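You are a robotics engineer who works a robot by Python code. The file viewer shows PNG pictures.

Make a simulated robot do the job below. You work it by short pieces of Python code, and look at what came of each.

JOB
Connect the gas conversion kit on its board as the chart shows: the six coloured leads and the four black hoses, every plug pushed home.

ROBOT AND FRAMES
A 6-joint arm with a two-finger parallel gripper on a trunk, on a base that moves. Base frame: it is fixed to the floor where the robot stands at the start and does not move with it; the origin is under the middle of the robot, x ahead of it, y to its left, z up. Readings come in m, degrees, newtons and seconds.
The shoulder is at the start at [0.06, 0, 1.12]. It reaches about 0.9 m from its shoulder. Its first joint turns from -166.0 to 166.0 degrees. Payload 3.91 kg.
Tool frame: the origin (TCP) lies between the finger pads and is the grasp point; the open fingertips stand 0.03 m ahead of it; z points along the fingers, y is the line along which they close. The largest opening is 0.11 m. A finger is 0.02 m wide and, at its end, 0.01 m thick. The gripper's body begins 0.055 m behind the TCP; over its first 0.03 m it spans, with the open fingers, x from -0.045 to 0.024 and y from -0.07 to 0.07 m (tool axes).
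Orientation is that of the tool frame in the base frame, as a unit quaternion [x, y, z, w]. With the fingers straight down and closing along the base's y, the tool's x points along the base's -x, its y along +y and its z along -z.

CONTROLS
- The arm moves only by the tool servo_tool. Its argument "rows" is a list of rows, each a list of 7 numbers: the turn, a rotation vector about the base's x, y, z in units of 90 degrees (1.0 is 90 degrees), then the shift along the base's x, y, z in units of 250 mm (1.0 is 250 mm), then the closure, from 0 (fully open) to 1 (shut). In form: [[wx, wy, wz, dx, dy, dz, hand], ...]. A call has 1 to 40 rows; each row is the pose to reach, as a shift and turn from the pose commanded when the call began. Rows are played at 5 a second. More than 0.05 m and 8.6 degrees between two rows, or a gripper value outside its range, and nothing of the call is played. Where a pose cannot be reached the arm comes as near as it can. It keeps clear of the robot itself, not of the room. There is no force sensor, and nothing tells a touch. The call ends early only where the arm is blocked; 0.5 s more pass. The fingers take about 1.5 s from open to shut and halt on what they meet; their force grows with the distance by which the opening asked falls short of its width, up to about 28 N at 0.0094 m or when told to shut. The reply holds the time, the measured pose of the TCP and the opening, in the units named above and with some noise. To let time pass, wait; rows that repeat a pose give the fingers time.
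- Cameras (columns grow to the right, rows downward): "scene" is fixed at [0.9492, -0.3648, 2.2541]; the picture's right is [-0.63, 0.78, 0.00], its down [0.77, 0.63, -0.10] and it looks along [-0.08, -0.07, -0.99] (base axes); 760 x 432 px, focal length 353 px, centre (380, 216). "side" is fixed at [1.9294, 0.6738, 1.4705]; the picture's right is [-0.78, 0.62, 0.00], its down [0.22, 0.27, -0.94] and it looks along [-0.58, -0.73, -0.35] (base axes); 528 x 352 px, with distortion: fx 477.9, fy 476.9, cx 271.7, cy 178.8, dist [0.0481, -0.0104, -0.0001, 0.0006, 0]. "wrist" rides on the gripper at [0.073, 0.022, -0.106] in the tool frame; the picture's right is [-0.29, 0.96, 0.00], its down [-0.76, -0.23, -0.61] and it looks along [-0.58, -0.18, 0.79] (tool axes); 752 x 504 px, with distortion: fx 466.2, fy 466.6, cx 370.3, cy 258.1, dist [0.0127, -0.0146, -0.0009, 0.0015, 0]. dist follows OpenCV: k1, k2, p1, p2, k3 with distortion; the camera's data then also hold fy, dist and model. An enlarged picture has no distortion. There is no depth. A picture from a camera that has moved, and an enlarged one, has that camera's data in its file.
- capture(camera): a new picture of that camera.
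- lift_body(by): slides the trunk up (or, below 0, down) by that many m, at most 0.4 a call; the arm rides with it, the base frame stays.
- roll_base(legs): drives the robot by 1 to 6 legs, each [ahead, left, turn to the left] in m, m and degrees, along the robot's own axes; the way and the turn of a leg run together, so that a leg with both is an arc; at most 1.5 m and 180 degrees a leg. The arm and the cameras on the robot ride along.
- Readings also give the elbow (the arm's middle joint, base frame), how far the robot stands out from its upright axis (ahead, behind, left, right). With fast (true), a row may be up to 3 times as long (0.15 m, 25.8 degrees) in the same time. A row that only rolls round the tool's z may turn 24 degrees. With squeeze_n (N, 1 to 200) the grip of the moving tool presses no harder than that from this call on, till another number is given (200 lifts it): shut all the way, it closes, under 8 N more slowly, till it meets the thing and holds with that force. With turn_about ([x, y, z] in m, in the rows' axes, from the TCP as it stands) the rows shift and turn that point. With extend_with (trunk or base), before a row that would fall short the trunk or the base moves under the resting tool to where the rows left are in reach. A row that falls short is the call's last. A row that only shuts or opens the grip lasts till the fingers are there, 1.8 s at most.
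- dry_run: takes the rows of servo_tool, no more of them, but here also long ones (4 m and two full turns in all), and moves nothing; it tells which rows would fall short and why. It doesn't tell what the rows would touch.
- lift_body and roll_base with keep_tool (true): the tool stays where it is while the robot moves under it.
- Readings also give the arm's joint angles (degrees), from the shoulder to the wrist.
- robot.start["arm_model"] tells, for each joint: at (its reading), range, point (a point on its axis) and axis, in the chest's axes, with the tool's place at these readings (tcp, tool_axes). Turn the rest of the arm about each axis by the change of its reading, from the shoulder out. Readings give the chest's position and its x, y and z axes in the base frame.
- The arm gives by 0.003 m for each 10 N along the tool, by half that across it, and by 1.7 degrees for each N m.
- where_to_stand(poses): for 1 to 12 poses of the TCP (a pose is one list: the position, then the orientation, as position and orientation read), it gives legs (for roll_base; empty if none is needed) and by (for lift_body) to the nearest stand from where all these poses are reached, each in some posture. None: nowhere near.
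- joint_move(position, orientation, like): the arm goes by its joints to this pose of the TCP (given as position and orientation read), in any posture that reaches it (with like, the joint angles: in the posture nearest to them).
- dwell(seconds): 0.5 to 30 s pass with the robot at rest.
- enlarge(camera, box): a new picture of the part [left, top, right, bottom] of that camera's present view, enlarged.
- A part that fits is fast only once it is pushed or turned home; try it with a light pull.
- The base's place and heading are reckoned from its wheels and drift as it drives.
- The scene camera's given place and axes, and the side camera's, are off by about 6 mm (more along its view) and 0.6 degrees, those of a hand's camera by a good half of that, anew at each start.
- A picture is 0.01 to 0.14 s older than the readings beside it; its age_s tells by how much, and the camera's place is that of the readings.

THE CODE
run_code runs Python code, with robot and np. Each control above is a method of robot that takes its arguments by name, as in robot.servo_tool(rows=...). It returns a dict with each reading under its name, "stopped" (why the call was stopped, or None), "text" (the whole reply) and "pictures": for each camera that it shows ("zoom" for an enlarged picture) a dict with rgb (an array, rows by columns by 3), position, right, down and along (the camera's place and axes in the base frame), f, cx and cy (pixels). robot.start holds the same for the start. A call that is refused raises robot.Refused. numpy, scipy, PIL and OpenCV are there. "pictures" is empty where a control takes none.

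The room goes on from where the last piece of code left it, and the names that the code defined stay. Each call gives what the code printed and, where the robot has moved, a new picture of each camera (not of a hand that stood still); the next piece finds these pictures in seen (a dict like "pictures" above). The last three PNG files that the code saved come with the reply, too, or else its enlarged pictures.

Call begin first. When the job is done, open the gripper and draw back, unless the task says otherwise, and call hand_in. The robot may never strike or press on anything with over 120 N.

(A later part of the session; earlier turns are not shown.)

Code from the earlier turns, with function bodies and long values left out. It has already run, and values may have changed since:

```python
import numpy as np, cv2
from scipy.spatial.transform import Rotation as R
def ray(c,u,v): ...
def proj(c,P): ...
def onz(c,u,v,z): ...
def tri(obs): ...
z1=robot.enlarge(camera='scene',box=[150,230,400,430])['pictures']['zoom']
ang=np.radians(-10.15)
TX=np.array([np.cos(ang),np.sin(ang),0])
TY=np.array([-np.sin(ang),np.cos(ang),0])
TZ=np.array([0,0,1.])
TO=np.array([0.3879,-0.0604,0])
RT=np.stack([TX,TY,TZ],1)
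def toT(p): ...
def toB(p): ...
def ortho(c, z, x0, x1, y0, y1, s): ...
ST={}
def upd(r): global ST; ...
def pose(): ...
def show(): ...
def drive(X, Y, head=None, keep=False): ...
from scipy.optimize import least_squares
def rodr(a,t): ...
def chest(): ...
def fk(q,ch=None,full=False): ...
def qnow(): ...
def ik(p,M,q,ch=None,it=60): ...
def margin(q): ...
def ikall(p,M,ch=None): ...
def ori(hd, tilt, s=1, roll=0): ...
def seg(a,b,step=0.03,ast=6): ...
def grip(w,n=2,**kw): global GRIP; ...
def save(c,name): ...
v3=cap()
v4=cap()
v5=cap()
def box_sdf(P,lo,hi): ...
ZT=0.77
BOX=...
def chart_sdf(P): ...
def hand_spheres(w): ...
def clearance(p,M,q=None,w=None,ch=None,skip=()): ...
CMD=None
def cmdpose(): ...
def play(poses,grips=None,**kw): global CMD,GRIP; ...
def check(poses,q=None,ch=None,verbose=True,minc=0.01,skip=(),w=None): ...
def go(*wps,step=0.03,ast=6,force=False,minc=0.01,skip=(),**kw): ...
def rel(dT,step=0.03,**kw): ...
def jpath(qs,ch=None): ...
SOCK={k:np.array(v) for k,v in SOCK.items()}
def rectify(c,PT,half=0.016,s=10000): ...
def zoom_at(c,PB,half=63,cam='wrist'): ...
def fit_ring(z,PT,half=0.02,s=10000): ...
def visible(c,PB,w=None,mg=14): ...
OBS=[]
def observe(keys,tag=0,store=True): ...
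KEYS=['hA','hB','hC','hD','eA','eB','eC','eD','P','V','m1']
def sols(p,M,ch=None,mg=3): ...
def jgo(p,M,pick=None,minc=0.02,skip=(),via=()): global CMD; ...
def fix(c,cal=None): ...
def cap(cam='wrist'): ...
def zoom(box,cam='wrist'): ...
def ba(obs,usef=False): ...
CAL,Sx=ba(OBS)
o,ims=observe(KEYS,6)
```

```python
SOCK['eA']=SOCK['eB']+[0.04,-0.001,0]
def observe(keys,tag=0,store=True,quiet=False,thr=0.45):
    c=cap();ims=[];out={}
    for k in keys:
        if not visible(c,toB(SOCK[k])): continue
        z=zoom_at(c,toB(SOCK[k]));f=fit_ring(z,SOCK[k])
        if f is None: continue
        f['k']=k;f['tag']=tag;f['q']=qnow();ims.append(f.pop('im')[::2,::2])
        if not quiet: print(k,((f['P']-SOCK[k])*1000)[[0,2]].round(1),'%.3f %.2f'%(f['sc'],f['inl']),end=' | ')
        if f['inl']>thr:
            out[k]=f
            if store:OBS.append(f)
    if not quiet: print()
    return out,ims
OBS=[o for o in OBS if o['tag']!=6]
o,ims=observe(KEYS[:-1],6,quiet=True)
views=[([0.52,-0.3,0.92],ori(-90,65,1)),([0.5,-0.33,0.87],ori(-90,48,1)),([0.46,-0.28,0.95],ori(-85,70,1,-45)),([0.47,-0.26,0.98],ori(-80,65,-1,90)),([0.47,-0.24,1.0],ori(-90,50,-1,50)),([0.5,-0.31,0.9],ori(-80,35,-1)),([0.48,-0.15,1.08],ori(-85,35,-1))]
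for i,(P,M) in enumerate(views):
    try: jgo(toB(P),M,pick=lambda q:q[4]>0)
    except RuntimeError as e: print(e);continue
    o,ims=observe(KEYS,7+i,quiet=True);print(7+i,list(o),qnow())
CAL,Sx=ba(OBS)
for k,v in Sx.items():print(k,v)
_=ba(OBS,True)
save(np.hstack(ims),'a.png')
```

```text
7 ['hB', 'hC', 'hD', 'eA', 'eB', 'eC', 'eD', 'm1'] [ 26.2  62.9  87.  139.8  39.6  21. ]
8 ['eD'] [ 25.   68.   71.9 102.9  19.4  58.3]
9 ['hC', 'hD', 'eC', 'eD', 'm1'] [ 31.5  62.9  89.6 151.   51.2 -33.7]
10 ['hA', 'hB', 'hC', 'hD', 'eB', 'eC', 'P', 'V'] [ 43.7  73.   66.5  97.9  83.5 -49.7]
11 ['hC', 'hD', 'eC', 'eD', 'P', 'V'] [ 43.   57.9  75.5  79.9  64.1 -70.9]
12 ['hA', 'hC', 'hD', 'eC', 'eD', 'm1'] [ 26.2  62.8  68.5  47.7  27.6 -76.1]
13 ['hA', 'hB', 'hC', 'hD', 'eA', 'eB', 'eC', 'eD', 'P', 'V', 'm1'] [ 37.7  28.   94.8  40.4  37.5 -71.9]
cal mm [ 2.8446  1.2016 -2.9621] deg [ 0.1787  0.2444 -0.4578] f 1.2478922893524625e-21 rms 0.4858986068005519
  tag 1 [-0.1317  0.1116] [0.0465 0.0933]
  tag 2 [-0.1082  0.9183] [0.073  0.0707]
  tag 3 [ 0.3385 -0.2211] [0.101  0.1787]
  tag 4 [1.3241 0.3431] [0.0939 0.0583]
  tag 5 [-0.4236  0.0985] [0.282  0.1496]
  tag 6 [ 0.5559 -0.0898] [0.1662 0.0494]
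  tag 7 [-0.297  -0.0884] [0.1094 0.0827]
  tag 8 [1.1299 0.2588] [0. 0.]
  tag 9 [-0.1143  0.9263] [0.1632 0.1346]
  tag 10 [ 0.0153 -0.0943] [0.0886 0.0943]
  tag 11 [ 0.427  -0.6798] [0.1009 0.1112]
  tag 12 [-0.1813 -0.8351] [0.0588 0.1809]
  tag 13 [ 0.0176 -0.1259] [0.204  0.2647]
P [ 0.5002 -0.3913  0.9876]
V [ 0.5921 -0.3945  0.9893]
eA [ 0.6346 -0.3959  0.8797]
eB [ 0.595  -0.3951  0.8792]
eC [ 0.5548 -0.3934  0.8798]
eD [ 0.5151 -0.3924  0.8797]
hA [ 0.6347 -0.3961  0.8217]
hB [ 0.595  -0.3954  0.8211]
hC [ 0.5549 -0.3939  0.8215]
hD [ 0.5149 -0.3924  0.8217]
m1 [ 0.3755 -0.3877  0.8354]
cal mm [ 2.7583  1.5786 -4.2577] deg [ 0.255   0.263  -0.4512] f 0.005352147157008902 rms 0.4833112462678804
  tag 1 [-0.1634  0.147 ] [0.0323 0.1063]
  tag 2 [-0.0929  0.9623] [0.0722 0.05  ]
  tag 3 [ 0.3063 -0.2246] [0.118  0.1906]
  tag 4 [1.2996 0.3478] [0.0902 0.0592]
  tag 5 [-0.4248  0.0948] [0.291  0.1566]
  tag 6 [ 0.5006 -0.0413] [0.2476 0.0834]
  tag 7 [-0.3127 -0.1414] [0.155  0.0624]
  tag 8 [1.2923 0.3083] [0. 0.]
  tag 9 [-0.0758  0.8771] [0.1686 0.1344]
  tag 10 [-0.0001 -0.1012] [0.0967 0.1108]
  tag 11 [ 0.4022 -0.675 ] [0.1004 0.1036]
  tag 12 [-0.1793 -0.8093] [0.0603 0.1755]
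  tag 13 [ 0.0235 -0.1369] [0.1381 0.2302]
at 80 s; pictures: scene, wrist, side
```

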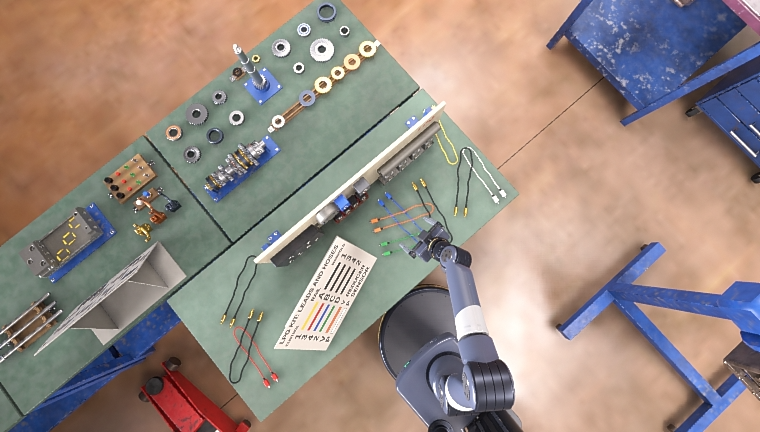

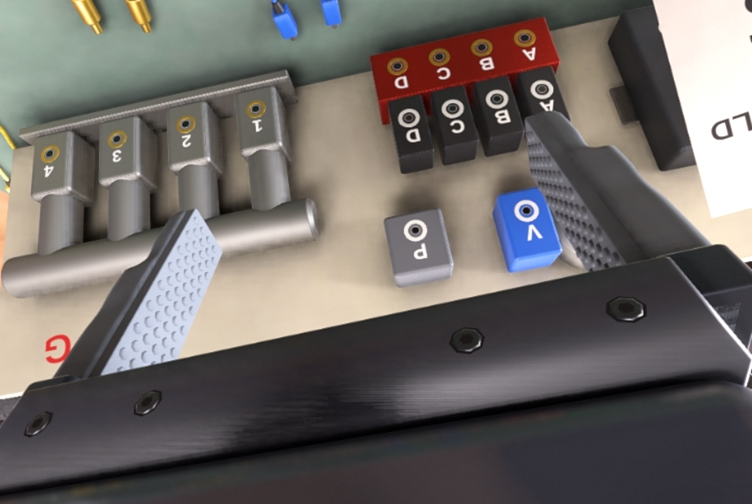

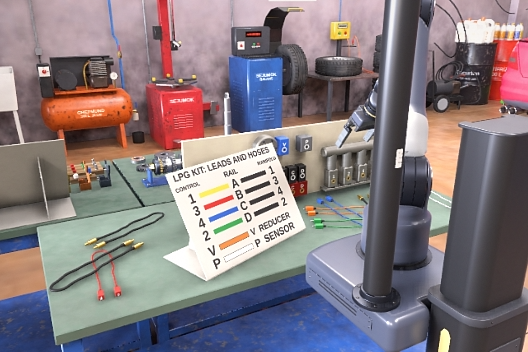

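```python
CAL,Sx=ba(OBS) if False else (CAL,Sx)
def setframe(a,o):
    global ang,TX,TY,RT,TO
    ang=a;TX=np.array([np.cos(a),np.sin(a),0]);TY=np.array([-np.sin(a),np.cos(a),0]);RT=np.stack([TX,TY,TZ],1);TO=np.array(o,float)
SB={k:toB(v) for k,v in Sx.items()}
xs=np.array([Sx[k] for k in('hA','hB','hC','hD','eA','eB','eC','eD')]);sl=np.polyfit(xs[:,0],xs[:,1],1)[0];print(np.degrees(sl))
setframe(ang+np.arctan(sl),TO)
d=toT(SB['hD'])-[0.515,-0.395,0];d[2]=0;setframe(ang,TO+RT@d)
for k,v in SB.items(): SOCK[k]=toT(v);print(k,SOCK[k])
v3,v4,v5=fix(v3),fix(v4),fix(v5)
for n,obs in dict(c4=[(v3,380,166),(v4,383,146),(v5,340,221)],c3=[(v3,425,156),(v4,426,158),(v5,374,201)],c2=[(v3,470,146),(v4,468,169),(v5,410,179)],c1=[(v4,510,180),(v5,448,157)],cP=[(v3,407,197),(v4,409,188),(v5,355,250)],cV=[(v3,511,174),(v4,505,211),(v5,436,204)],TR=[(v3,228,244),(v4,279,148)]).items():
    p,e=tri(obs);print(n,toT(p),e)
    if n!='TR':SOCK[n]=toT(p)
TRp=toT(p);pts=np.array([toT(onz(v5,430,0,TRp[2])),toT(onz(v3,610,0,TRp[2])),toT(onz(v4,752,112,TRp[2]))]);print(pts,np.degrees(np.arctan2(*(pts-TRp)[:,[1,0]].T)))
c=cap()
for k,uv in dict(m2=(185,124),m3=(116,139),m4=(49,154),m1=(256,109)).items():
    o,dd=ray(c,*uv);oT=toT(o);dT=dd@RT;P=oT+dT*(SOCK['m1'][1]-oT[1])/dT[1];print(k,P)
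    if k!='m1':SOCK[k]=P
print(toT(onz(v5,124,109,0.775)))
```

```text
-1.7920822964776368
P [ 0.5002 -0.3943  0.9876]
V [ 0.5922 -0.3946  0.9893]
eA [ 0.6347 -0.3947  0.8797]
eB [ 0.5951 -0.3952  0.8792]
eC [ 0.5549 -0.3947  0.8798]
eD [ 0.5151 -0.395   0.8797]
hA [ 0.6348 -0.395   0.8217]
hB [ 0.5951 -0.3954  0.8211]
hC [ 0.555  -0.3952  0.8215]
hD [ 0.515  -0.395   0.8217]
m1 [ 0.3755 -0.3946  0.8354]
c4 [ 0.7589 -0.3957  0.8447] [0.0007, 0.0004, 0.0003]
c3 [ 0.8033 -0.3965  0.8442] [0.0001, 0.0003, 0.0003]
c2 [ 0.8475 -0.3971  0.8433] [0.0006, 0.0003, 0.0007]
c1 [ 0.8916 -0.3956  0.8469] [0.0003, 0.0003]
cP [ 0.7813 -0.3968  0.9142] [0.0003, 0.0007, 0.0006]
cV [ 0.8696 -0.3962  0.9149] [0.0005, 0.0003, 0.0006]
TR [ 0.6806 -0.3267  1.0457] [0.0007, 0.0007]
[[ 0.9447 -0.2316  1.0457]
 [ 0.8903 -0.2502  1.0457]
 [ 0.8968 -0.249   1.0457]] [19.8042 20.0358 19.7712]
m2 [ 0.3044 -0.3946  0.8352]
m3 [ 0.2341 -0.3946  0.8353]
m4 [ 0.1644 -0.3946  0.8359]
m1 [ 0.3753 -0.3946  0.8355]
[ 0.6233 -0.1836  0.775 ]
at 80 s; pictures: none, as the robot has not moved
```

```python
for k in SOCK: SOCK[k][1]=-0.395
for i,k in enumerate(('c4','c3','c2','c1')): SOCK[k]=np.array([0.759+0.044*i,-0.395,0.8457])
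SOCK['cP']=np.array([0.781,-0.395,0.9155]);SOCK['cV']=np.array([0.869,-0.395,0.9155])
BOX.update(control=([0.728,-0.45,0.815],[0.925,-0.395,0.957]),rail=([0.492,-0.45,0.795],[0.658,-0.395,0.915]),top=([0.475,-0.45,0.96],[0.695,-0.395,1.025]),manif=([0.125,-0.45,0.79],[0.42,-0.392,0.985]),board=([0.08,-0.462,ZT],[0.95,-0.442,1.05]))
a=np.radians(19.85);e1=np.array([np.cos(a),np.sin(a),0]);nC=np.array([-np.sin(a),np.cos(a),0]);upC=-nC*0.5+[0,0,0.866];nnC=nC*0.866+[0,0,0.5]
TRc=TRp+0.0015*nnC
CHART=dict(o=TRc-upC*0.313,a=19.85);print(CHART)
def chest_at(X,Y,z=1.12,head=None):
    h=ang-np.pi/2 if head is None else np.radians(head)
    return toB([X,Y,z]),R.from_euler('z',h).as_matrix()
def chart_pose(s,depth,sg):
    z=RT@(-upC);x=RT@e1*sg;return toB(TRc+e1*s-upC*depth),np.stack([x,np.cross(z,x),z],1)
for X in(None,0.9,1.0,1.1,1.2):
    for sg in(1,-1):
        print(X,sg,[[q.round(0) for q in ikall(*chart_pose(0.2125,d,sg),None if X is None else chest_at(X,0.335,1.145)) if q[4]>0] for d in(-0.06,0.02)])
print(toT(ST['chest position']))
```

```text
{'o': array([ 0.627 , -0.1783,  0.7754]), 'a': 19.85}
None 1 [[], [array([-17.,  71.,  24.,  -1., 115.,  88.])]]
None -1 [[], [array([-17.,  71.,  24.,  -1., 115., -92.])]]
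0.9 1 [[array([ -2.,  66.,  27., -10., 116.,  70.])], [array([ -1.,  62.,  47.,  -9., 100.,  72.])]]
0.9 -1 [[array([  -2.,   66.,   27.,  -10.,  116., -110.])], [array([  -1.,   62.,   47.,   -9.,  100., -108.])]]
1.0 1 [[array([  7.,  67.,  25., -14., 115.,  61.])], [array([  8.,  63.,  45., -14.,  99.,  63.])]]
1.0 -1 [[array([   7.,   67.,   25.,  -14.,  115., -119.])], [array([   8.,   63.,   45.,  -14.,   99., -117.])]]
1.1 1 [[array([ 15.,  73.,  13., -19., 118.,  50.])], [array([ 17.,  67.,  36., -18., 101.,  53.])]]
1.1 -1 [[array([  15.,   73.,   13.,  -19.,  118., -130.])], [array([  17.,   67.,   36.,  -18.,  101., -126.])]]
1.2 1 [[], [array([ 25.,  76.,  18., -22., 107.,  42.])]]
1.2 -1 [[], [array([  25.,   76.,   18.,  -22.,  107., -138.])]]
[0.7021 0.3524 1.1205]
at 80 s; pictures: none, as the robot has not moved
```

```python
def chart_pose(s,depth,sg,tl=0):
    t=np.radians(tl);z=RT@(-upC*np.cos(t)-e1*np.sin(t));x=RT@(e1*np.cos(t)-upC*np.sin(t))*sg
    return toB(TRc+e1*s)+z*depth,np.stack([x,np.cross(z,x),z],1)
for X in(0.9,1.0,1.1):
    for tl in(20,35):
        print(X,tl,[[q.round(0) for q in ikall(*chart_pose(0.2125,d,-1,tl),chest_at(X,0.345,1.12)) if q[4]>0] for d in(-0.06,0.02)])
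jgo(toB([0.68,-0.12,1.2]),ori(-90,0,-1))
def drive(X,Y,turn=None):
    global CMD
    x,y,h=ST['robot x, y, heading'];g=toB([X,Y,0])
    d=R.from_euler('z',-h,degrees=True).apply([g[0]-x,g[1]-y,0])
    legs=[[float(d[0]),float(d[1]),0.]] if np.hypot(d[0],d[1])>0.003 else []
    if turn: legs.append([0.,0.,float(turn)])
    r=upd(robot.roll_base(legs=legs));CMD=None
    x,y,h=ST['robot x, y, heading'];print('robot at T',toT([x,y,0]),h-np.degrees(ang));return r
drive(1.0,0.35)
go((toB([0.85,-0.22,1.16]),ori(-90,10,-1)))
o,ims=observe(['c1','c2','c3','c4','cV','cP','V','eA','hA'],20,store=False)
show()
```

```text
0.9 20 [[array([ -10.,   61.,   35.,  -26.,  109., -109.])], [array([  -7.,   59.,   51.,  -26.,   95., -105.])]]
0.9 35 [[array([ -15.,   57.,   46.,  -38.,  101., -103.])], [array([ -10.,   57.,   57.,  -39.,   89., -100.])]]
1.0 20 [[array([  -1.,   59.,   39.,  -29.,  103., -116.])], [array([   3.,   58.,   52.,  -30.,   91., -113.])]]
1.0 35 [[array([  -6.,   54.,   52.,  -41.,   93., -109.])], [array([  -1.,   56.,   60.,  -43.,   83., -106.])]]
1.1 20 [[array([   8.,   60.,   36.,  -32.,   99., -125.])], [array([  12.,   60.,   47.,  -33.,   88., -122.])]]
1.1 35 [[array([   4.,   54.,   53.,  -44.,   86., -115.])], [array([   9.,   57.,   58.,  -46.,   77., -113.])]]
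robot at T [1.0077 0.3495 0.    ] -89.05850175686133
c1 [ 5.1 -1.3] 0.999 0.71 | c2 [ 5.3 -1.2] 0.991 0.61 | c4 [-1.   2.4] 1.026 0.17 | cV [ 5.3 -1.3] 0.999 0.64 | cP [ 5.7 -1.1] 0.999 0.69 | hA [-6.4 -9.4] 0.992 0.21 | 
T [ 0.8483 -0.22    1.1588] z [ 0.0048 -0.1709 -0.9853] x [ 0.0039  0.9853 -0.1709] w 0.1099 q [19.7, 33.3, 0.0, 65.3, 3.6, 72.2, -19.6] trunk [-0.56, 0.03]
at 87 s; pictures: scene, wrist, side, 216_zoom.png, 217_zoom.png, 218_zoom.png
```

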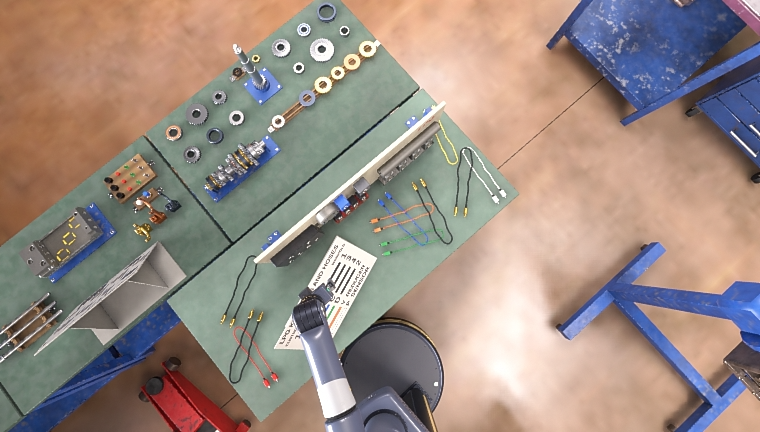

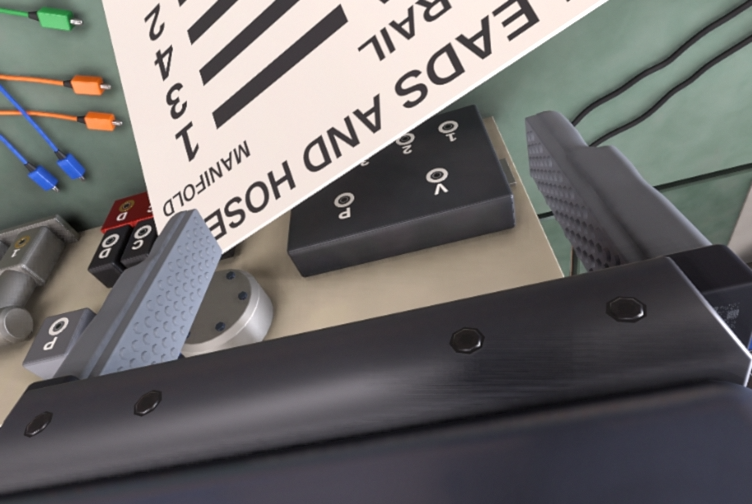

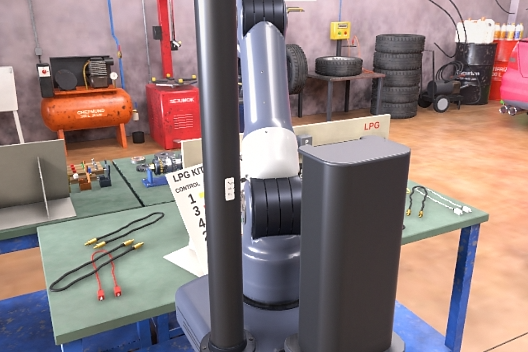

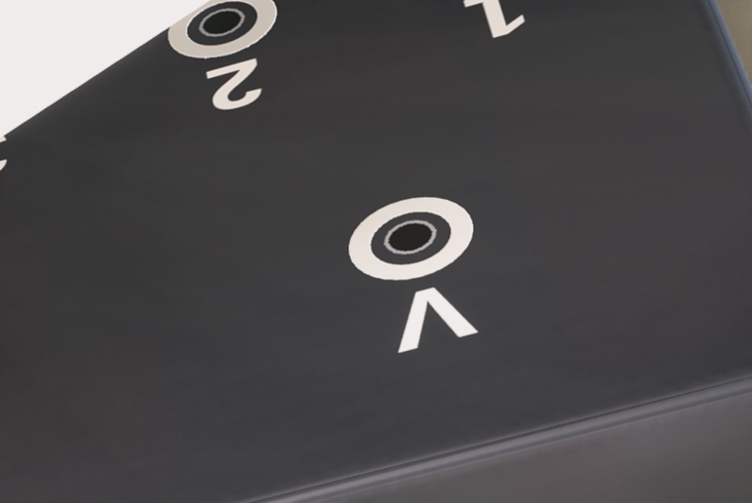

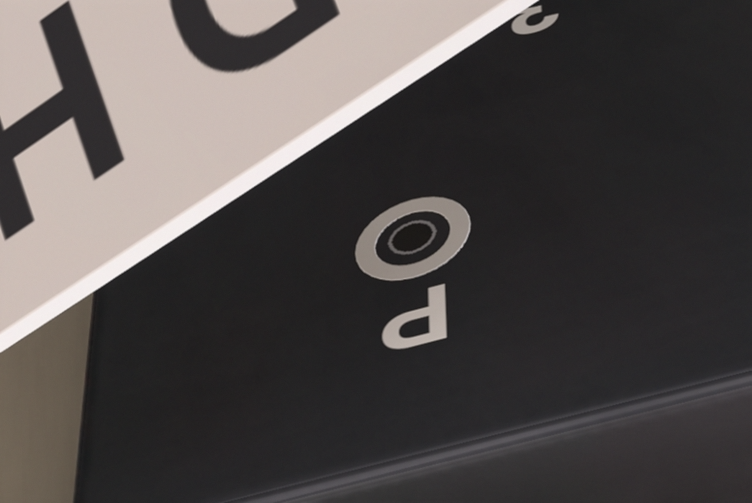

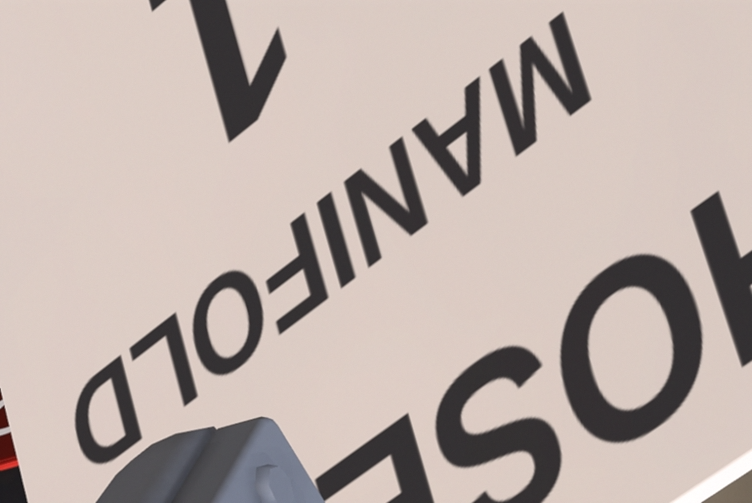

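```python
def tiny(): save(np.zeros((8,8,3),np.uint8),'t.png')
def reloc(obs,yaw_sd=0.5):
    a0,o0=ang,TO.copy();cen=np.mean([SOCK[o['k']] for o in obs],0);cen[2]=0;cB=toB(cen)
    def setx(x):
        setframe(a0+x[2],o0);setframe(a0+x[2],cB+[x[0],x[1],0]-RT@cen)
    def res(x):
        setx(x);out=[]
        for o in obs:
            c=o['cam'];d=toB(SOCK[o['k']])-c['position'];X=np.array([d@c['right'],d@c['down'],d@c['along']])
            out+=[(X[0]-(o['uv'][0]-c['cx'])/c['f']*X[2])*1000,(X[1]-(o['uv'][1]-c['cy'])/c['f']*X[2])*1000]
        return np.r_[out,0.3*np.degrees(x[2])/yaw_sd]
    o=least_squares(res,np.zeros(3),loss='soft_l1',f_scale=0.5,x_scale=0.001,diff_step=None);setx(o.x)
    print('reloc mm',(np.r_[o.x[:2],0]@RT)[:2]*1000,'deg %.2f'%np.degrees(o.x[2]),'rms %.2f'%np.sqrt((o.fun**2).mean()),'n',len(obs))
o2,ims=observe(['P','V','eD','hD','m1','eC'],20,store=False)
reloc(list(o.values())+list(o2.values()))
c=cap()
pts=np.array([toT(onz(c,610,0,TRp[2])),toT(onz(c,226,249,TRp[2]))]);print('edge offset',(pts-TRp)@nC)
p,M=chart_pose(0.2125,-0.07,-1,25)
jgo(p,M,pick=lambda q:q[4]>0);show()
c=cap();im=c['rgb'].copy()
for s in np.arange(0,0.43,0.02):
    for d in(0,0.05,0.1):
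        u,v=proj(c,toB(TRc+e1*s-upC*d))[0];cv2.circle(im,(int(u),int(v)),2,(255,0,0),-1)
save(im,'a.png')
```

```text
P [7.2 0.3] 0.992 0.76 | eD [6.7 0.5] 1.002 0.55 | hD [6.5 0.4] 0.990 0.65 | m1 [7.1 0.2] 0.992 0.80 | eC [6.8 0.4] 1.002 0.56 | 
reloc mm [5.9046 0.0303] deg 0.20 rms 0.40 n 9
edge offset [0.001 0.002]
T [ 0.9192 -0.2724  1.1008] z [-0.5523  0.2845 -0.7836] x [-0.7788 -0.5113  0.3634] w 0.1099 q [-1.7, 57.8, 0.0, 40.5, -33.3, 100.9, -115.5] trunk [-0.56, 0.03]
at 92 s; pictures: scene, wrist, side, a.png
```

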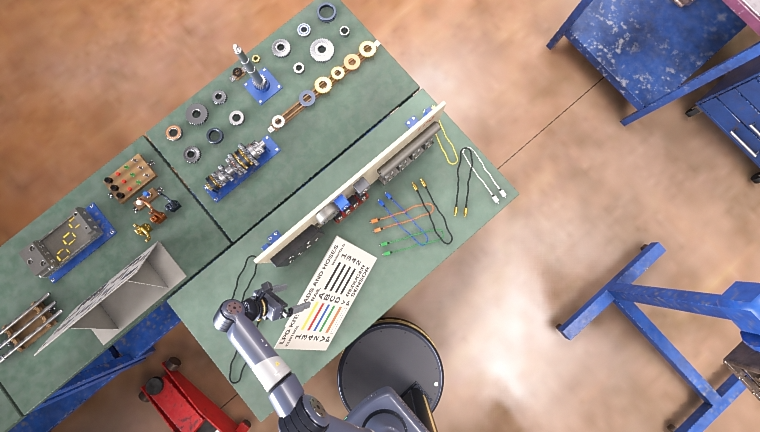

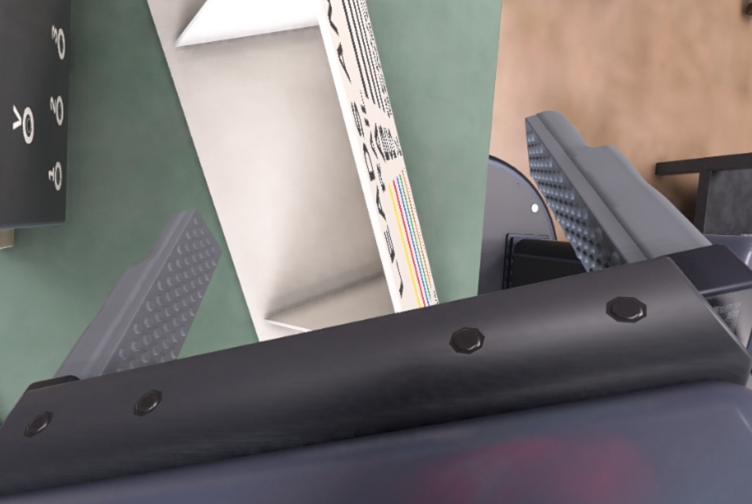

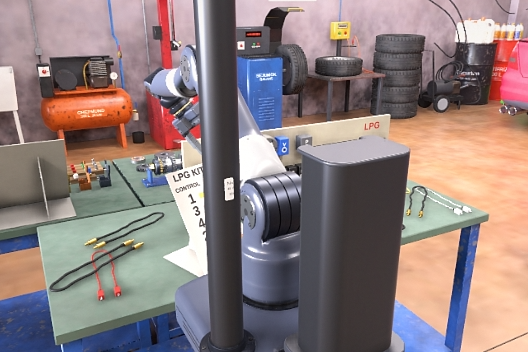

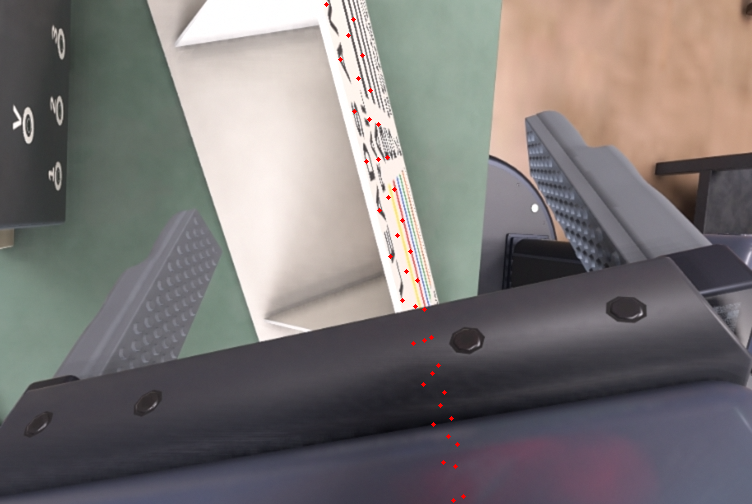

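```python
TRc=TRc-0.0028*nnC;CHART=dict(o=TRc-upC*0.313,a=19.85)
grip(0.03)
p,M=chart_pose(0.2125,0.012,-1,25)
go((p,M),step=0.015,minc=0.004);show()
z=zoom([280,140,480,274]);im=z['rgb'].copy();p,M=pose()
for x in np.arange(-0.04,0.05,0.005):
    for y in(-0.0015,0.0015):
        P=toB(TRc+e1*(0.2125+x));P=P-M[:,1]*((P-p)@M[:,1])+y*M[:,1]
        u,v=proj(z,P)[0];cv2.circle(im,(int(u),int(v)),2,(255,0,0),-1)
for sy in(-1,1):
    for x in(-0.01,0.01):
        for zz in(0.03,0.02,0.01,0):
            u,v=proj(z,p+M@[x,sy*ST['width']/2,zz])[0];cv2.circle(im,(int(u),int(v)),2,(0,255,0),-1)
save(im,'a.png')
```

```text
off by 0.003072865083770545 0.3327376209408167
T [ 0.8724 -0.2499  1.0345] z [-0.5511  0.2817 -0.7855] x [-0.7823 -0.5019  0.3689] w 0.0304 q [2.6, 57.8, 0.0, 52.1, -34.0, 88.7, -111.8] trunk [-0.56, 0.03]
at 95 s; pictures: scene, wrist, side, a.png
```

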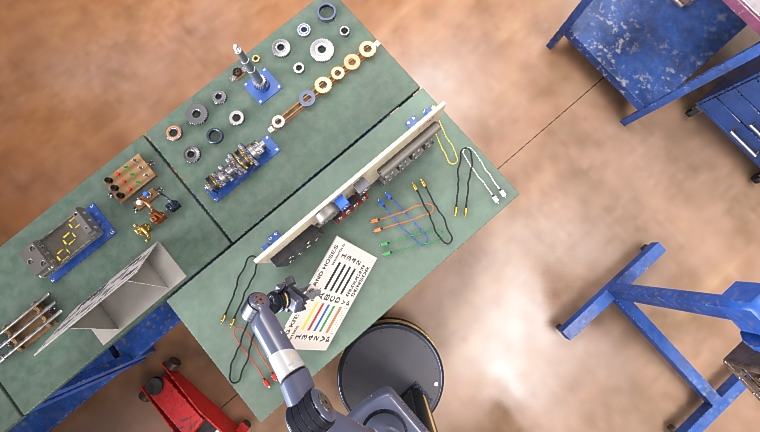

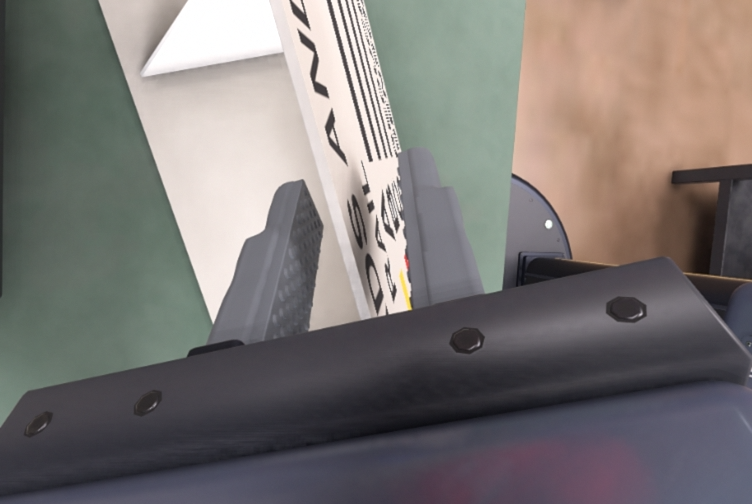

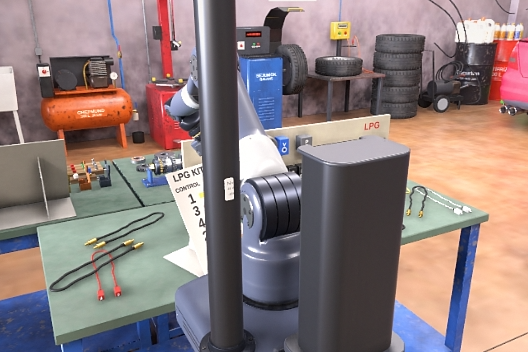

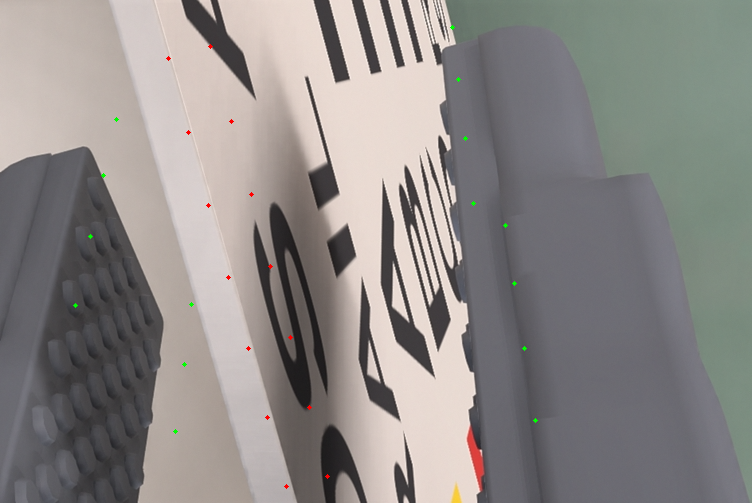

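```python
p,M=cmdpose()
go((p-0.0012*M[:,1],M),skip=('chart',))
s0=zoom([255,300,345,360],'scene');w0=cap()
print(grip(0.0,n=3,squeeze_n=10));show()
s1=zoom([255,300,345,360],'scene');w1=cap()
rel([0,0,0.004],step=0.001,skip=('chart',));show()
s2=zoom([255,300,345,360],'scene');w2=cap()
save(np.hstack([w0['rgb'][0:330,200:520],w1['rgb'][0:330,200:520],w2['rgb'][0:330,200:520]]),'a.png')
for a,b in((s0,s1),(s1,s2)):
    print(cv2.phaseCorrelate(a['rgb'][200:,:,1].astype(np.float32),b['rgb'][200:,:,1].astype(np.float32)))
```

```text
0.0028
T [ 0.8736 -0.2525  1.0353] z [-0.5502  0.2834 -0.7855] x [-0.7824 -0.5037  0.3662] w 0.0028 q [2.5, 58.2, 0.0, 51.6, -34.0, 89.1, -112.0] trunk [-0.56, 0.03]
off by 0.0033939459053896437 0.27823857230284615
T [ 0.8735 -0.2538  1.0359] z [-0.5512  0.2788 -0.7864] x [-0.7807 -0.5049  0.3682] w 0.0028 q [2.6, 58.1, 0.0, 51.3, -34.0, 89.2, -112.2] trunk [-0.56, 0.03]
((-1.4507195926632903, -0.8704077650976529), 0.9489849284291267)
((-1.8705258096984494, -1.747901247418156), 1.1329477664497163)
at 99 s; pictures: scene, wrist, side, a.png
```

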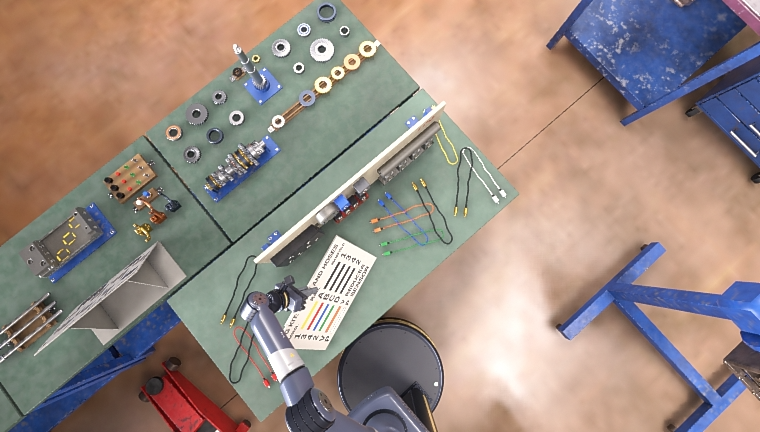

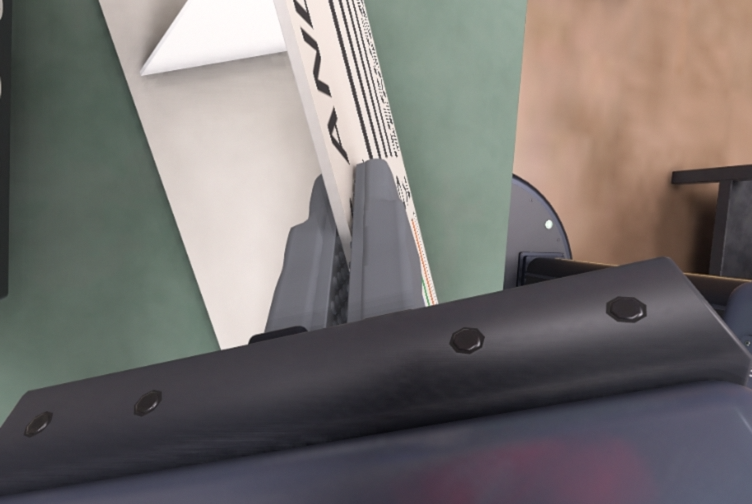

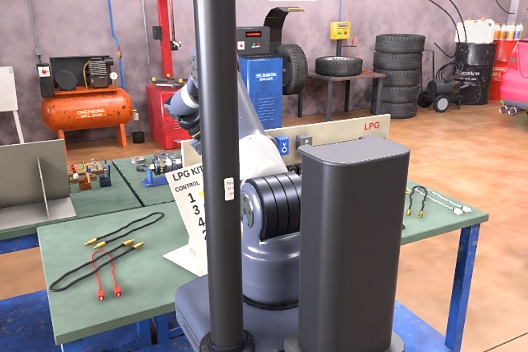

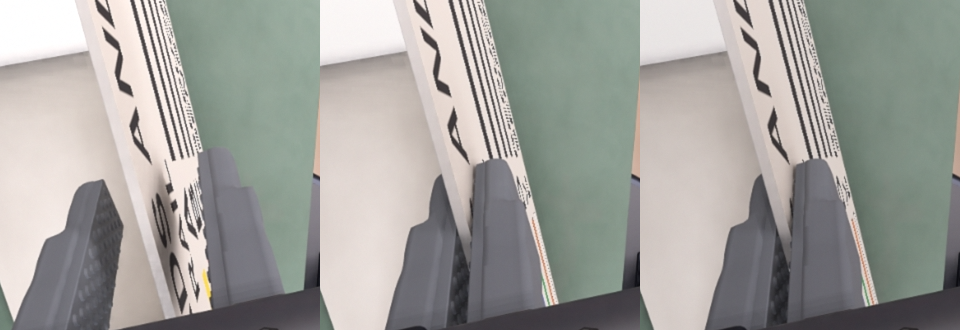

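```python
rel([0,0,-0.004],step=0.002,skip=('chart',))
print(grip(0.025,squeeze_n=200));show()
CHART0=dict(o=CHART['o'].copy(),a=CHART['a'])
# scene camera -> board frame
OLD=(np.radians(-10.15),np.array([0.3879,-0.0604,0]))
def scene_cam(c):
    Ro=R.from_euler('z',OLD[0]).as_matrix();d=dict(c)
    d['position']=toB(Ro.T@(c['position']-OLD[1])+[0.006,0.004,0.004])
    for k in('right','down','along'): d[k]=RT@Ro.T@c[k]
    return d
def grid(im,x0,x1,y0,y1,s,st=0.1):
    im=im.copy()
    for x in np.arange(np.ceil(x0/st)*st,x1,st):
        u=int((x1-x)*s);cv2.line(im,(u,0),(u,8),(255,255,0),1);cv2.putText(im,'%.2f'%x,(u-15,20),0,0.4,(255,255,0),1)
        for y in np.arange(np.ceil(y0/st)*st,y1,st):
            v=int((y-y0)*s);cv2.drawMarker(im,(u,v),(255,255,0),cv2.MARKER_CROSS,5,1);cv2.putText(im,'%.2f'%y,(2,v+4),0,0.4,(255,255,0),1)
    return im
def top(x0=0,x1=1.42,y0=-0.65,y1=0.03,s=700,z=0.78,name='top.png',st=0.1):
    c=scene_cam(cap('scene'));uv=proj(c,toB([[x,y,z] for x in(x0,x1) for y in(y0,y1)]))
    b=[*np.maximum(uv.min(0),0),*np.minimum(uv.max(0),[760,432])]
    zc=scene_cam(zoom(b,'scene'));im=grid(ortho(zc,z,x0,x1,y0,y1,s),x0,x1,y0,y1,s,st)
    if name: save(im,name)
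    return im
im=grid(ortho(scene_cam(z1),0.78,0.85,1.45,-0.65,0.05,1000),0.85,1.45,-0.65,0.05,1000);save(im,'a.png')
def chart_pts(o,a):
    a=np.radians(a);e=np.array([np.cos(a),np.sin(a),0]);n=np.array([-np.sin(a),np.cos(a),0]);u=-n*0.5+[0,0,0.866]
    return np.array([o+e*s+u*t for s in(0,0.2125,0.425) for t in np.linspace(0,0.313,10)]+[o+e*s-n*t for s in(0,0.2125,0.425) for t in(0.1,0.195)])
def chart_tool(o,a,depth=0.024):
    p,M=chart_pose(0.2125,depth,-1,25);Rz=R.from_euler('z',a-CHART0['a'],degrees=True).as_matrix()
    return toB(o+Rz@(toT(p)-CHART0['o'])),Rz@M
def cen2o(cx,cy,a,z):
    a=np.radians(a);return np.array([cx,cy,z])-0.2125*np.array([np.cos(a),np.sin(a),0])+0.095*np.array([-np.sin(a),np.cos(a),0])
z0=CHART0['o'][2];c0=CHART0['o']+e1*0.2125-nC*0.095;print(c0)
way=[(c0[0],c0[1],19.85,z0),(c0[0],c0[1],19.85,z0+0.035),(0.96,-0.16,25,z0+0.035),(1.02,-0.16,60,z0+0.035),(1.03,-0.195,90,z0+0.035),(1.03,-0.195,90,z0)]
q=qnow()
for A,B in zip(way,way[1:]):
    for t in(0.25,0.5,0.75,1):
        w=np.array(A)+(np.array(B)-A)*t;o=cen2o(w[0],w[1],w[2],w[3]);P=chart_pts(o,w[2]);q,e=ik(*chart_tool(o,w[2]),q)
        print(w,q.round(0),round(e,4),min((round(box_sdf(P,*BOX[k]).min(),3),k) for k in BOX if k!='table'))
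```

```text
0.0251
T [ 0.8734 -0.2517  1.033 ] z [-0.5525  0.2845 -0.7834] x [-0.7812 -0.5045  0.3677] w 0.0251 q [2.5, 58.3, 0.0, 51.5, -34.1, 89.2, -112.0] trunk [-0.56, 0.03]
[ 0.8599 -0.1977  0.774 ]
[ 0.8599 -0.1977 19.85    0.7828] [   3.   57.   53.  -34.   88. -112.] 0.0 (np.float64(0.049), 'rail')
[ 0.8599 -0.1977 19.85    0.7915] [   3.   57.   53.  -34.   89. -113.] 0.0 (np.float64(0.048), 'rail')
[ 0.8599 -0.1977 19.85    0.8003] [   3.   56.   52.  -34.   90. -113.] 0.0 (np.float64(0.048), 'control')
[ 0.8599 -0.1977 19.85    0.809 ] [   3.   55.   52.  -34.   91. -114.] 0.0 (np.float64(0.046), 'control')
[ 0.8849 -0.1883 21.1375  0.809 ] [   1.   53.   56.  -34.   90. -112.] 0.0 (np.float64(0.038), 'control')
[ 0.91   -0.1789 22.425   0.809 ] [  -2.   52.   59.  -33.   89. -110.] 0.0 (np.float64(0.043), 'control')
[ 0.935  -0.1694 23.7125  0.809 ] [  -5.   50.   62.  -33.   89. -108.] 0.0 (np.float64(0.049), 'control')
[ 0.96  -0.16  25.     0.809] [  -8.   49.   64.  -32.   89. -106.] 0.0 (np.float64(0.055), 'control')
[ 0.975 -0.16  33.75   0.809] [ -11.   47.   68.  -34.   85. -109.] 0.0 (np.float64(0.034), 'control')
[ 0.99  -0.16  42.5    0.809] [ -15.   44.   72.  -36.   80. -112.] 0.0 (np.float64(0.019), 'control')
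[ 1.005 -0.16  51.25   0.809] [ -18.   42.   76.  -38.   76. -115.] 0.0 (np.float64(0.027), 'control')
[ 1.02  -0.16  60.     0.809] [ -21.   40.   80.  -40.   71. -118.] 0.0 (np.float64(0.049), 'control')
[ 1.0225 -0.1688 67.5     0.809 ] [ -21.   39.   83.  -42.   67. -122.] 0.0 (np.float64(0.034), 'control')
[ 1.025  -0.1775 75.      0.809 ] [ -22.   37.   85.  -44.   62. -126.] 0.0 (np.float64(0.024), 'control')
[ 1.0275 -0.1862 82.5     0.809 ] [ -22.   36.   88.  -46.   57. -130.] 0.0 (np.float64(0.008), 'control')
[ 1.03  -0.195 90.     0.809] [ -22.   34.   91.  -48.   51. -135.] 0.0 (np.float64(0.012), 'control')
[ 1.03   -0.195  90.      0.8003] [ -22.   35.   91.  -49.   50. -133.] 0.0 (np.float64(0.018), 'control')
[ 1.03   -0.195  90.      0.7915] [ -22.   36.   91.  -50.   49. -132.] 0.0 (np.float64(0.026), 'control')
[ 1.03   -0.195  90.      0.7828] [ -22.   37.   92.  -51.   49. -131.] 0.0 (np.float64(0.027), 'control')
[ 1.03  -0.195 90.     0.774] [ -22.   38.   92.  -51.   48. -129.] 0.0 (np.float64(0.029), 'control')
at 101 s; pictures: scene, wrist, side, a.png
```

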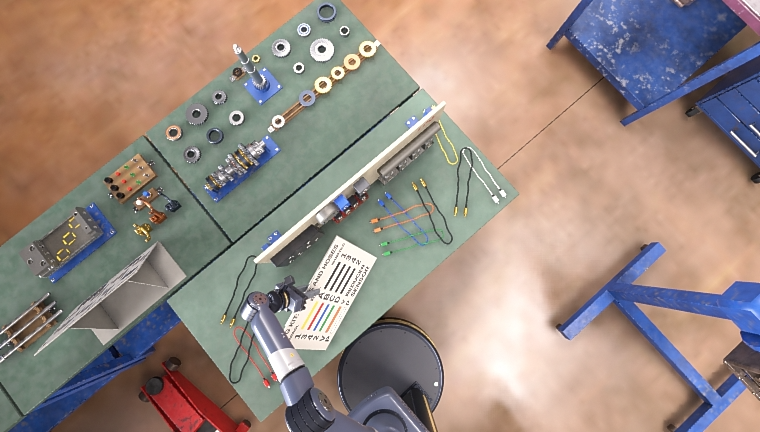

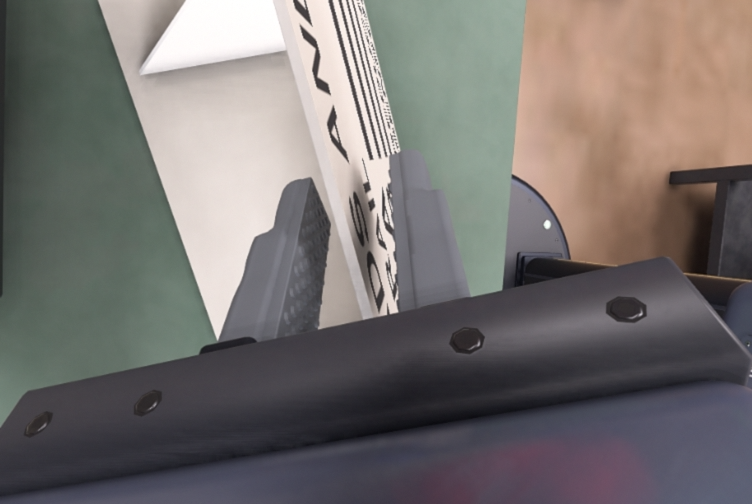

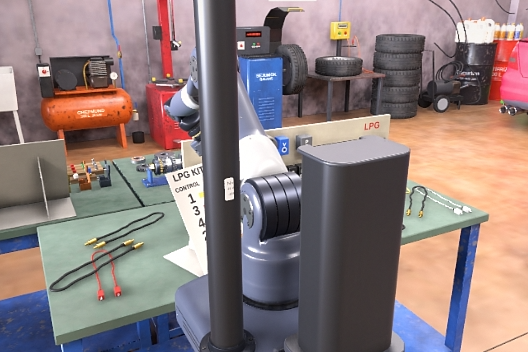

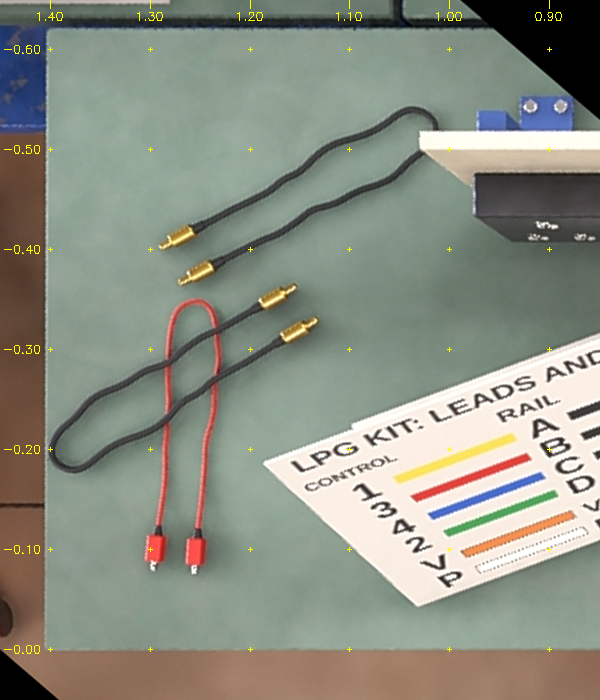

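```python
p,M=cmdpose()
go((p+0.011*M[:,2],M),step=0.005,skip=('chart',))
print(grip(0.0,n=3));show()
p,M=cmdpose();CG=(toT(p),RT.T@M)   # commanded grasp pose in the board frame
w0=cap()
rel([0,0,0.022],step=0.003,skip=('chart',));show()
upd(robot.dwell(seconds=1));show()
w1=cap()
save(np.hstack([w0['rgb'][0:350,80:520],w1['rgb'][0:350,80:520]]),'a.png')
save(zoom([140,200,260,300],'side'),'b.png')
```

```text
0.0028
T [ 0.8673 -0.2489  1.0263] z [-0.5505  0.2851 -0.7846] x [-0.7824 -0.504   0.3658] w 0.0028 q [3.1, 58.3, 0.0, 53.0, -34.3, 87.5, -111.6] trunk [-0.56, 0.03]
T [ 0.8692 -0.2493  1.0476] z [-0.5502  0.2834 -0.7855] x [-0.7824 -0.5037  0.3662] w 0.0028 q [3.0, 56.8, 0.0, 51.8, -34.2, 89.7, -113.0] trunk [-0.56, 0.03]
T [ 0.8692 -0.2493  1.0478] z [-0.5499  0.2841 -0.7854] x [-0.7832 -0.5021  0.3668] w 0.0028 q [3.0, 56.8, 0.0, 51.8, -34.2, 89.7, -113.0] trunk [-0.56, 0.03]
at 107 s; pictures: scene, wrist, side, a.png, b.png
```

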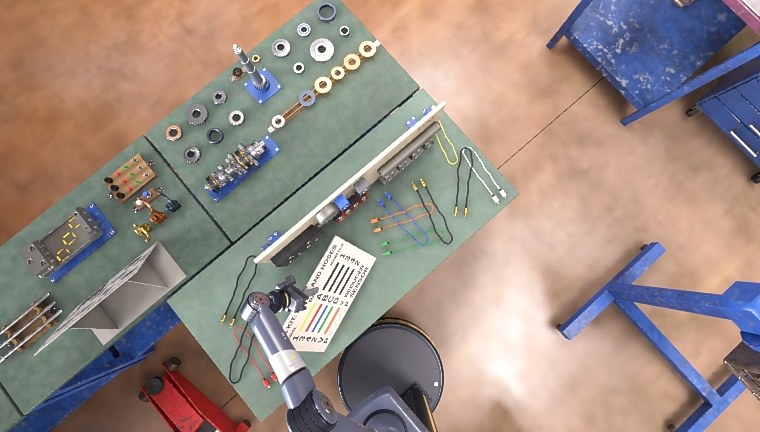

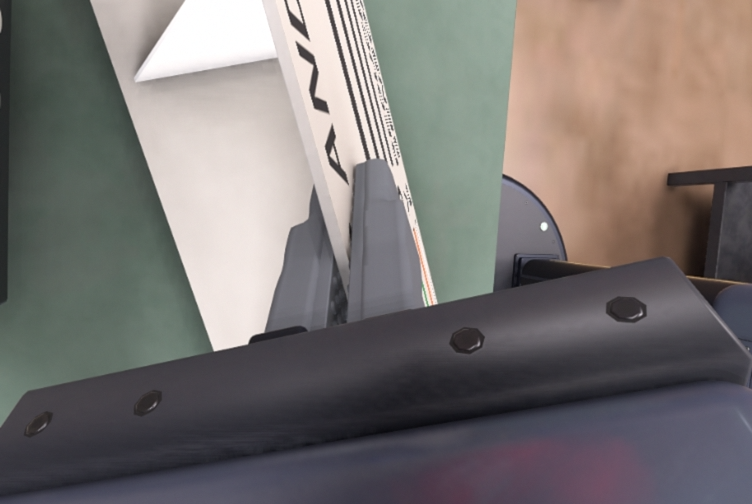

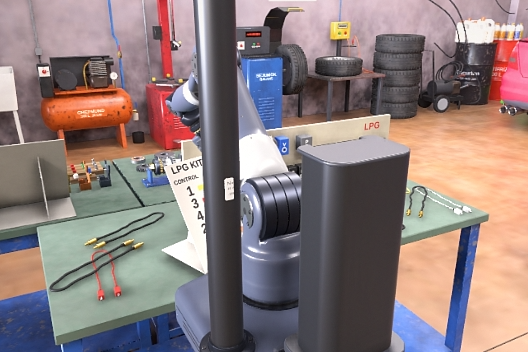

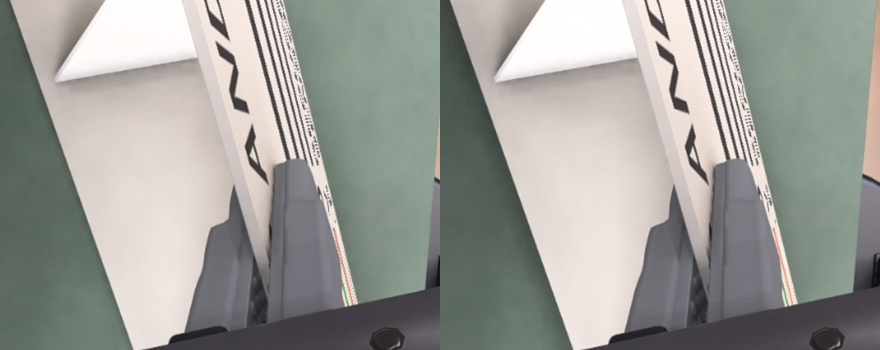

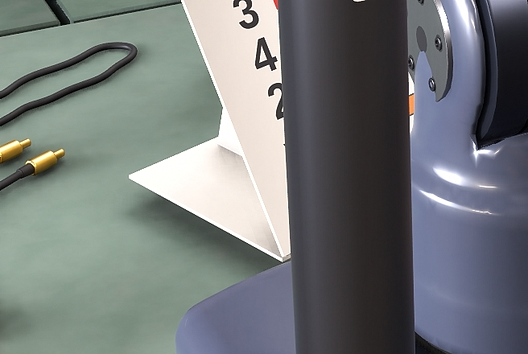

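```python
top(-0.9,1.1,-1.4,0.1,500,0.775)
```

```text
at 107 s; pictures: top.png
```

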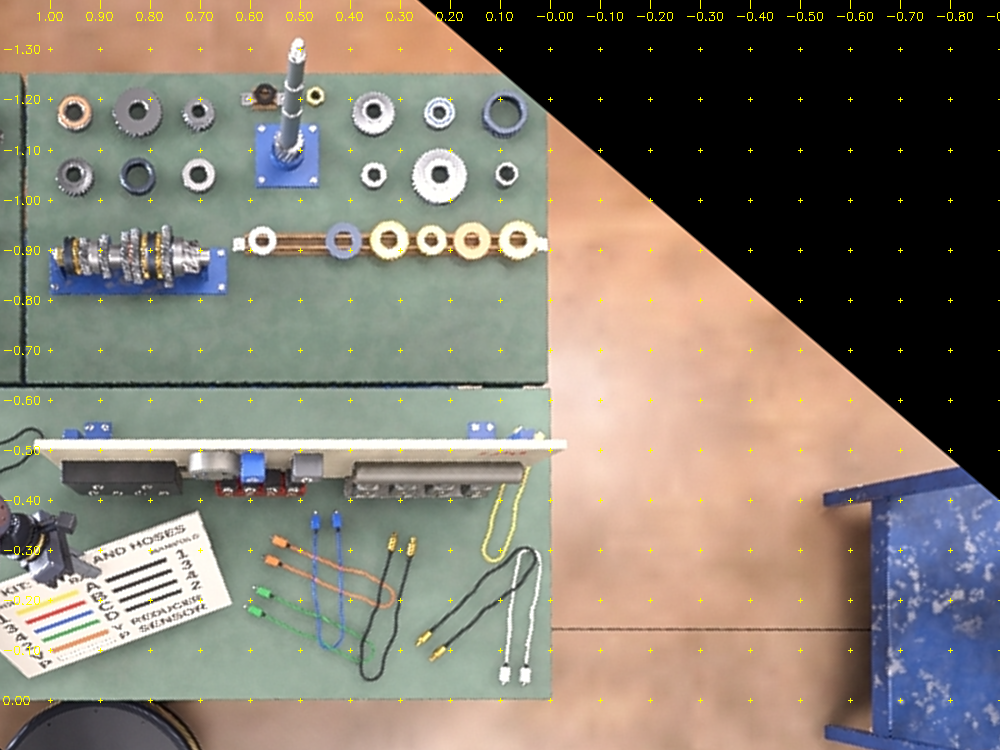

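```python
CHART=None
def chart_tool(o,a):
    Rz=R.from_euler('z',a-CHART0['a'],degrees=True).as_matrix()
    return toB(o+Rz@(CG[0]-CHART0['o'])),RT@Rz@CG[1]
def segdist(P,a,b):
    t=np.clip((P-a)@(b-a)/((b-a)@(b-a)),0,1);return np.linalg.norm(P-a-np.outer(t,b-a),axis=1).min()
def chart_path(way,ch=None,q=None,run=False,step=0.015,ast=3):
    q=qnow() if q is None else q;poses=[]
    for A,B in zip(way,way[1:]):
        A=np.array(A,float);B=np.array(B,float)
        n=int(np.ceil(max(np.linalg.norm((B-A)[[0,1,3]])/step,abs(B[2]-A[2])/ast)));env=arm=mg=1e9;em=0
        for k in range(1,n+1):
            w=A+(B-A)*k/n;o=cen2o(*w);P=chart_pts(o,w[2]);pp=chart_tool(o,w[2]);poses.append(pp);q,e=ik(*pp,q,ch)
            pts=fk(q,ch,True)[2];PB=toB(P)
            env=min(env,*[box_sdf(P,*BOX[k]).min() for k in BOX if k!='table']);mg=min(mg,margin(q));em=max(em,e)
            arm=min(arm,segdist(PB,pts[1]-[0,0,0.3],pts[1])-0.14,segdist(PB,pts[1],pts[2])-0.07,segdist(PB,pts[2],pts[4])-0.06)
        print(B,q.round(0),'err %.4f margin %.0f env %.3f arm %.3f'%(em,mg,env,arm))
    if run: play(poses)
    return q
print(toT(ST['chest position']))
way=[(c0[0],c0[1],19.85,z0+0.022),(0.9,-0.13,25,z0+0.1),(0.97,-0.13,60,z0+0.2),(1.0,-0.19,90,z0+0.32)]
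q=chart_path(way)
ch=chest_at(-0.36,-0.72,1.12,np.degrees(ang))
_=chart_path([(0.18,-0.72,180,z0+0.32),(0.25,-0.73,180,z0+0.1),(0.25,-0.73,180,z0)],ch,q)
```

```text
[1.0064 0.3474 1.1199]
[ 0.9   -0.13  25.     0.874] [  -2.   39.   69.  -34.   90. -114.] err 0.0000 margin 25 env 0.047 arm 0.106
[ 0.97  -0.13  60.     0.974] [ -16.   23.   76.  -38.   86. -136.] err 0.0000 margin 25 env 0.034 arm 0.046
[ 1.    -0.19  90.     1.094] [ -18.   18.   61.  -35.   84. -169.] err 0.0000 margin 3 env 0.056 arm 0.052
[  0.25   -0.73  180.      0.874] [ -16.   36.   75.  -41.   57. -152.] err 0.0000 margin 4 env 0.125 arm 0.077
[  0.25   -0.73  180.      0.774] [ -16.   44.   80.  -49.   47. -139.] err 0.0000 margin 22 env 0.087 arm 0.122
at 107 s; pictures: none, as the robot has not moved
```

```python
way=[(c0[0],c0[1],19.85,z0+0.022),(0.9,-0.13,25,z0+0.1),(0.98,-0.125,55,z0+0.2),(1.03,-0.16,70,z0+0.3),(1.04,-0.19,80,z0+0.33)]
q=chart_path(way,run=True);show()
w2=cap()
save(np.hstack([w1['rgb'][0:350,80:520],w2['rgb'][0:350,80:520]]),'a.png')
```

```text
[ 0.9   -0.13  25.     0.874] [  -2.   39.   69.  -34.   90. -114.] err 0.0000 margin 25 env 0.047 arm 0.106
[ 0.98  -0.125 55.     0.974] [ -17.   25.   73.  -38.   90. -132.] err 0.0000 margin 25 env 0.041 arm 0.045
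[ 1.03  -0.16  70.     1.074] [ -23.   25.   56.  -39.   98. -149.] err 0.0000 margin 17 env 0.053 arm 0.048
[ 1.04  -0.19  80.     1.104] [ -23.   26.   49.  -38.   96. -160.] err 0.0000 margin 12 env 0.080 arm 0.053
T [ 1.0889 -0.2066  1.3564] z [-0.5211 -0.3342 -0.7853] x [ 0.0471 -0.93    0.3645] w 0.0028 q [-23.3, 26.4, 0.0, 48.6, -38.0, 96.4, -160.1] trunk [-0.56, 0.03]
at 114 s; pictures: scene, wrist, side, a.png
```

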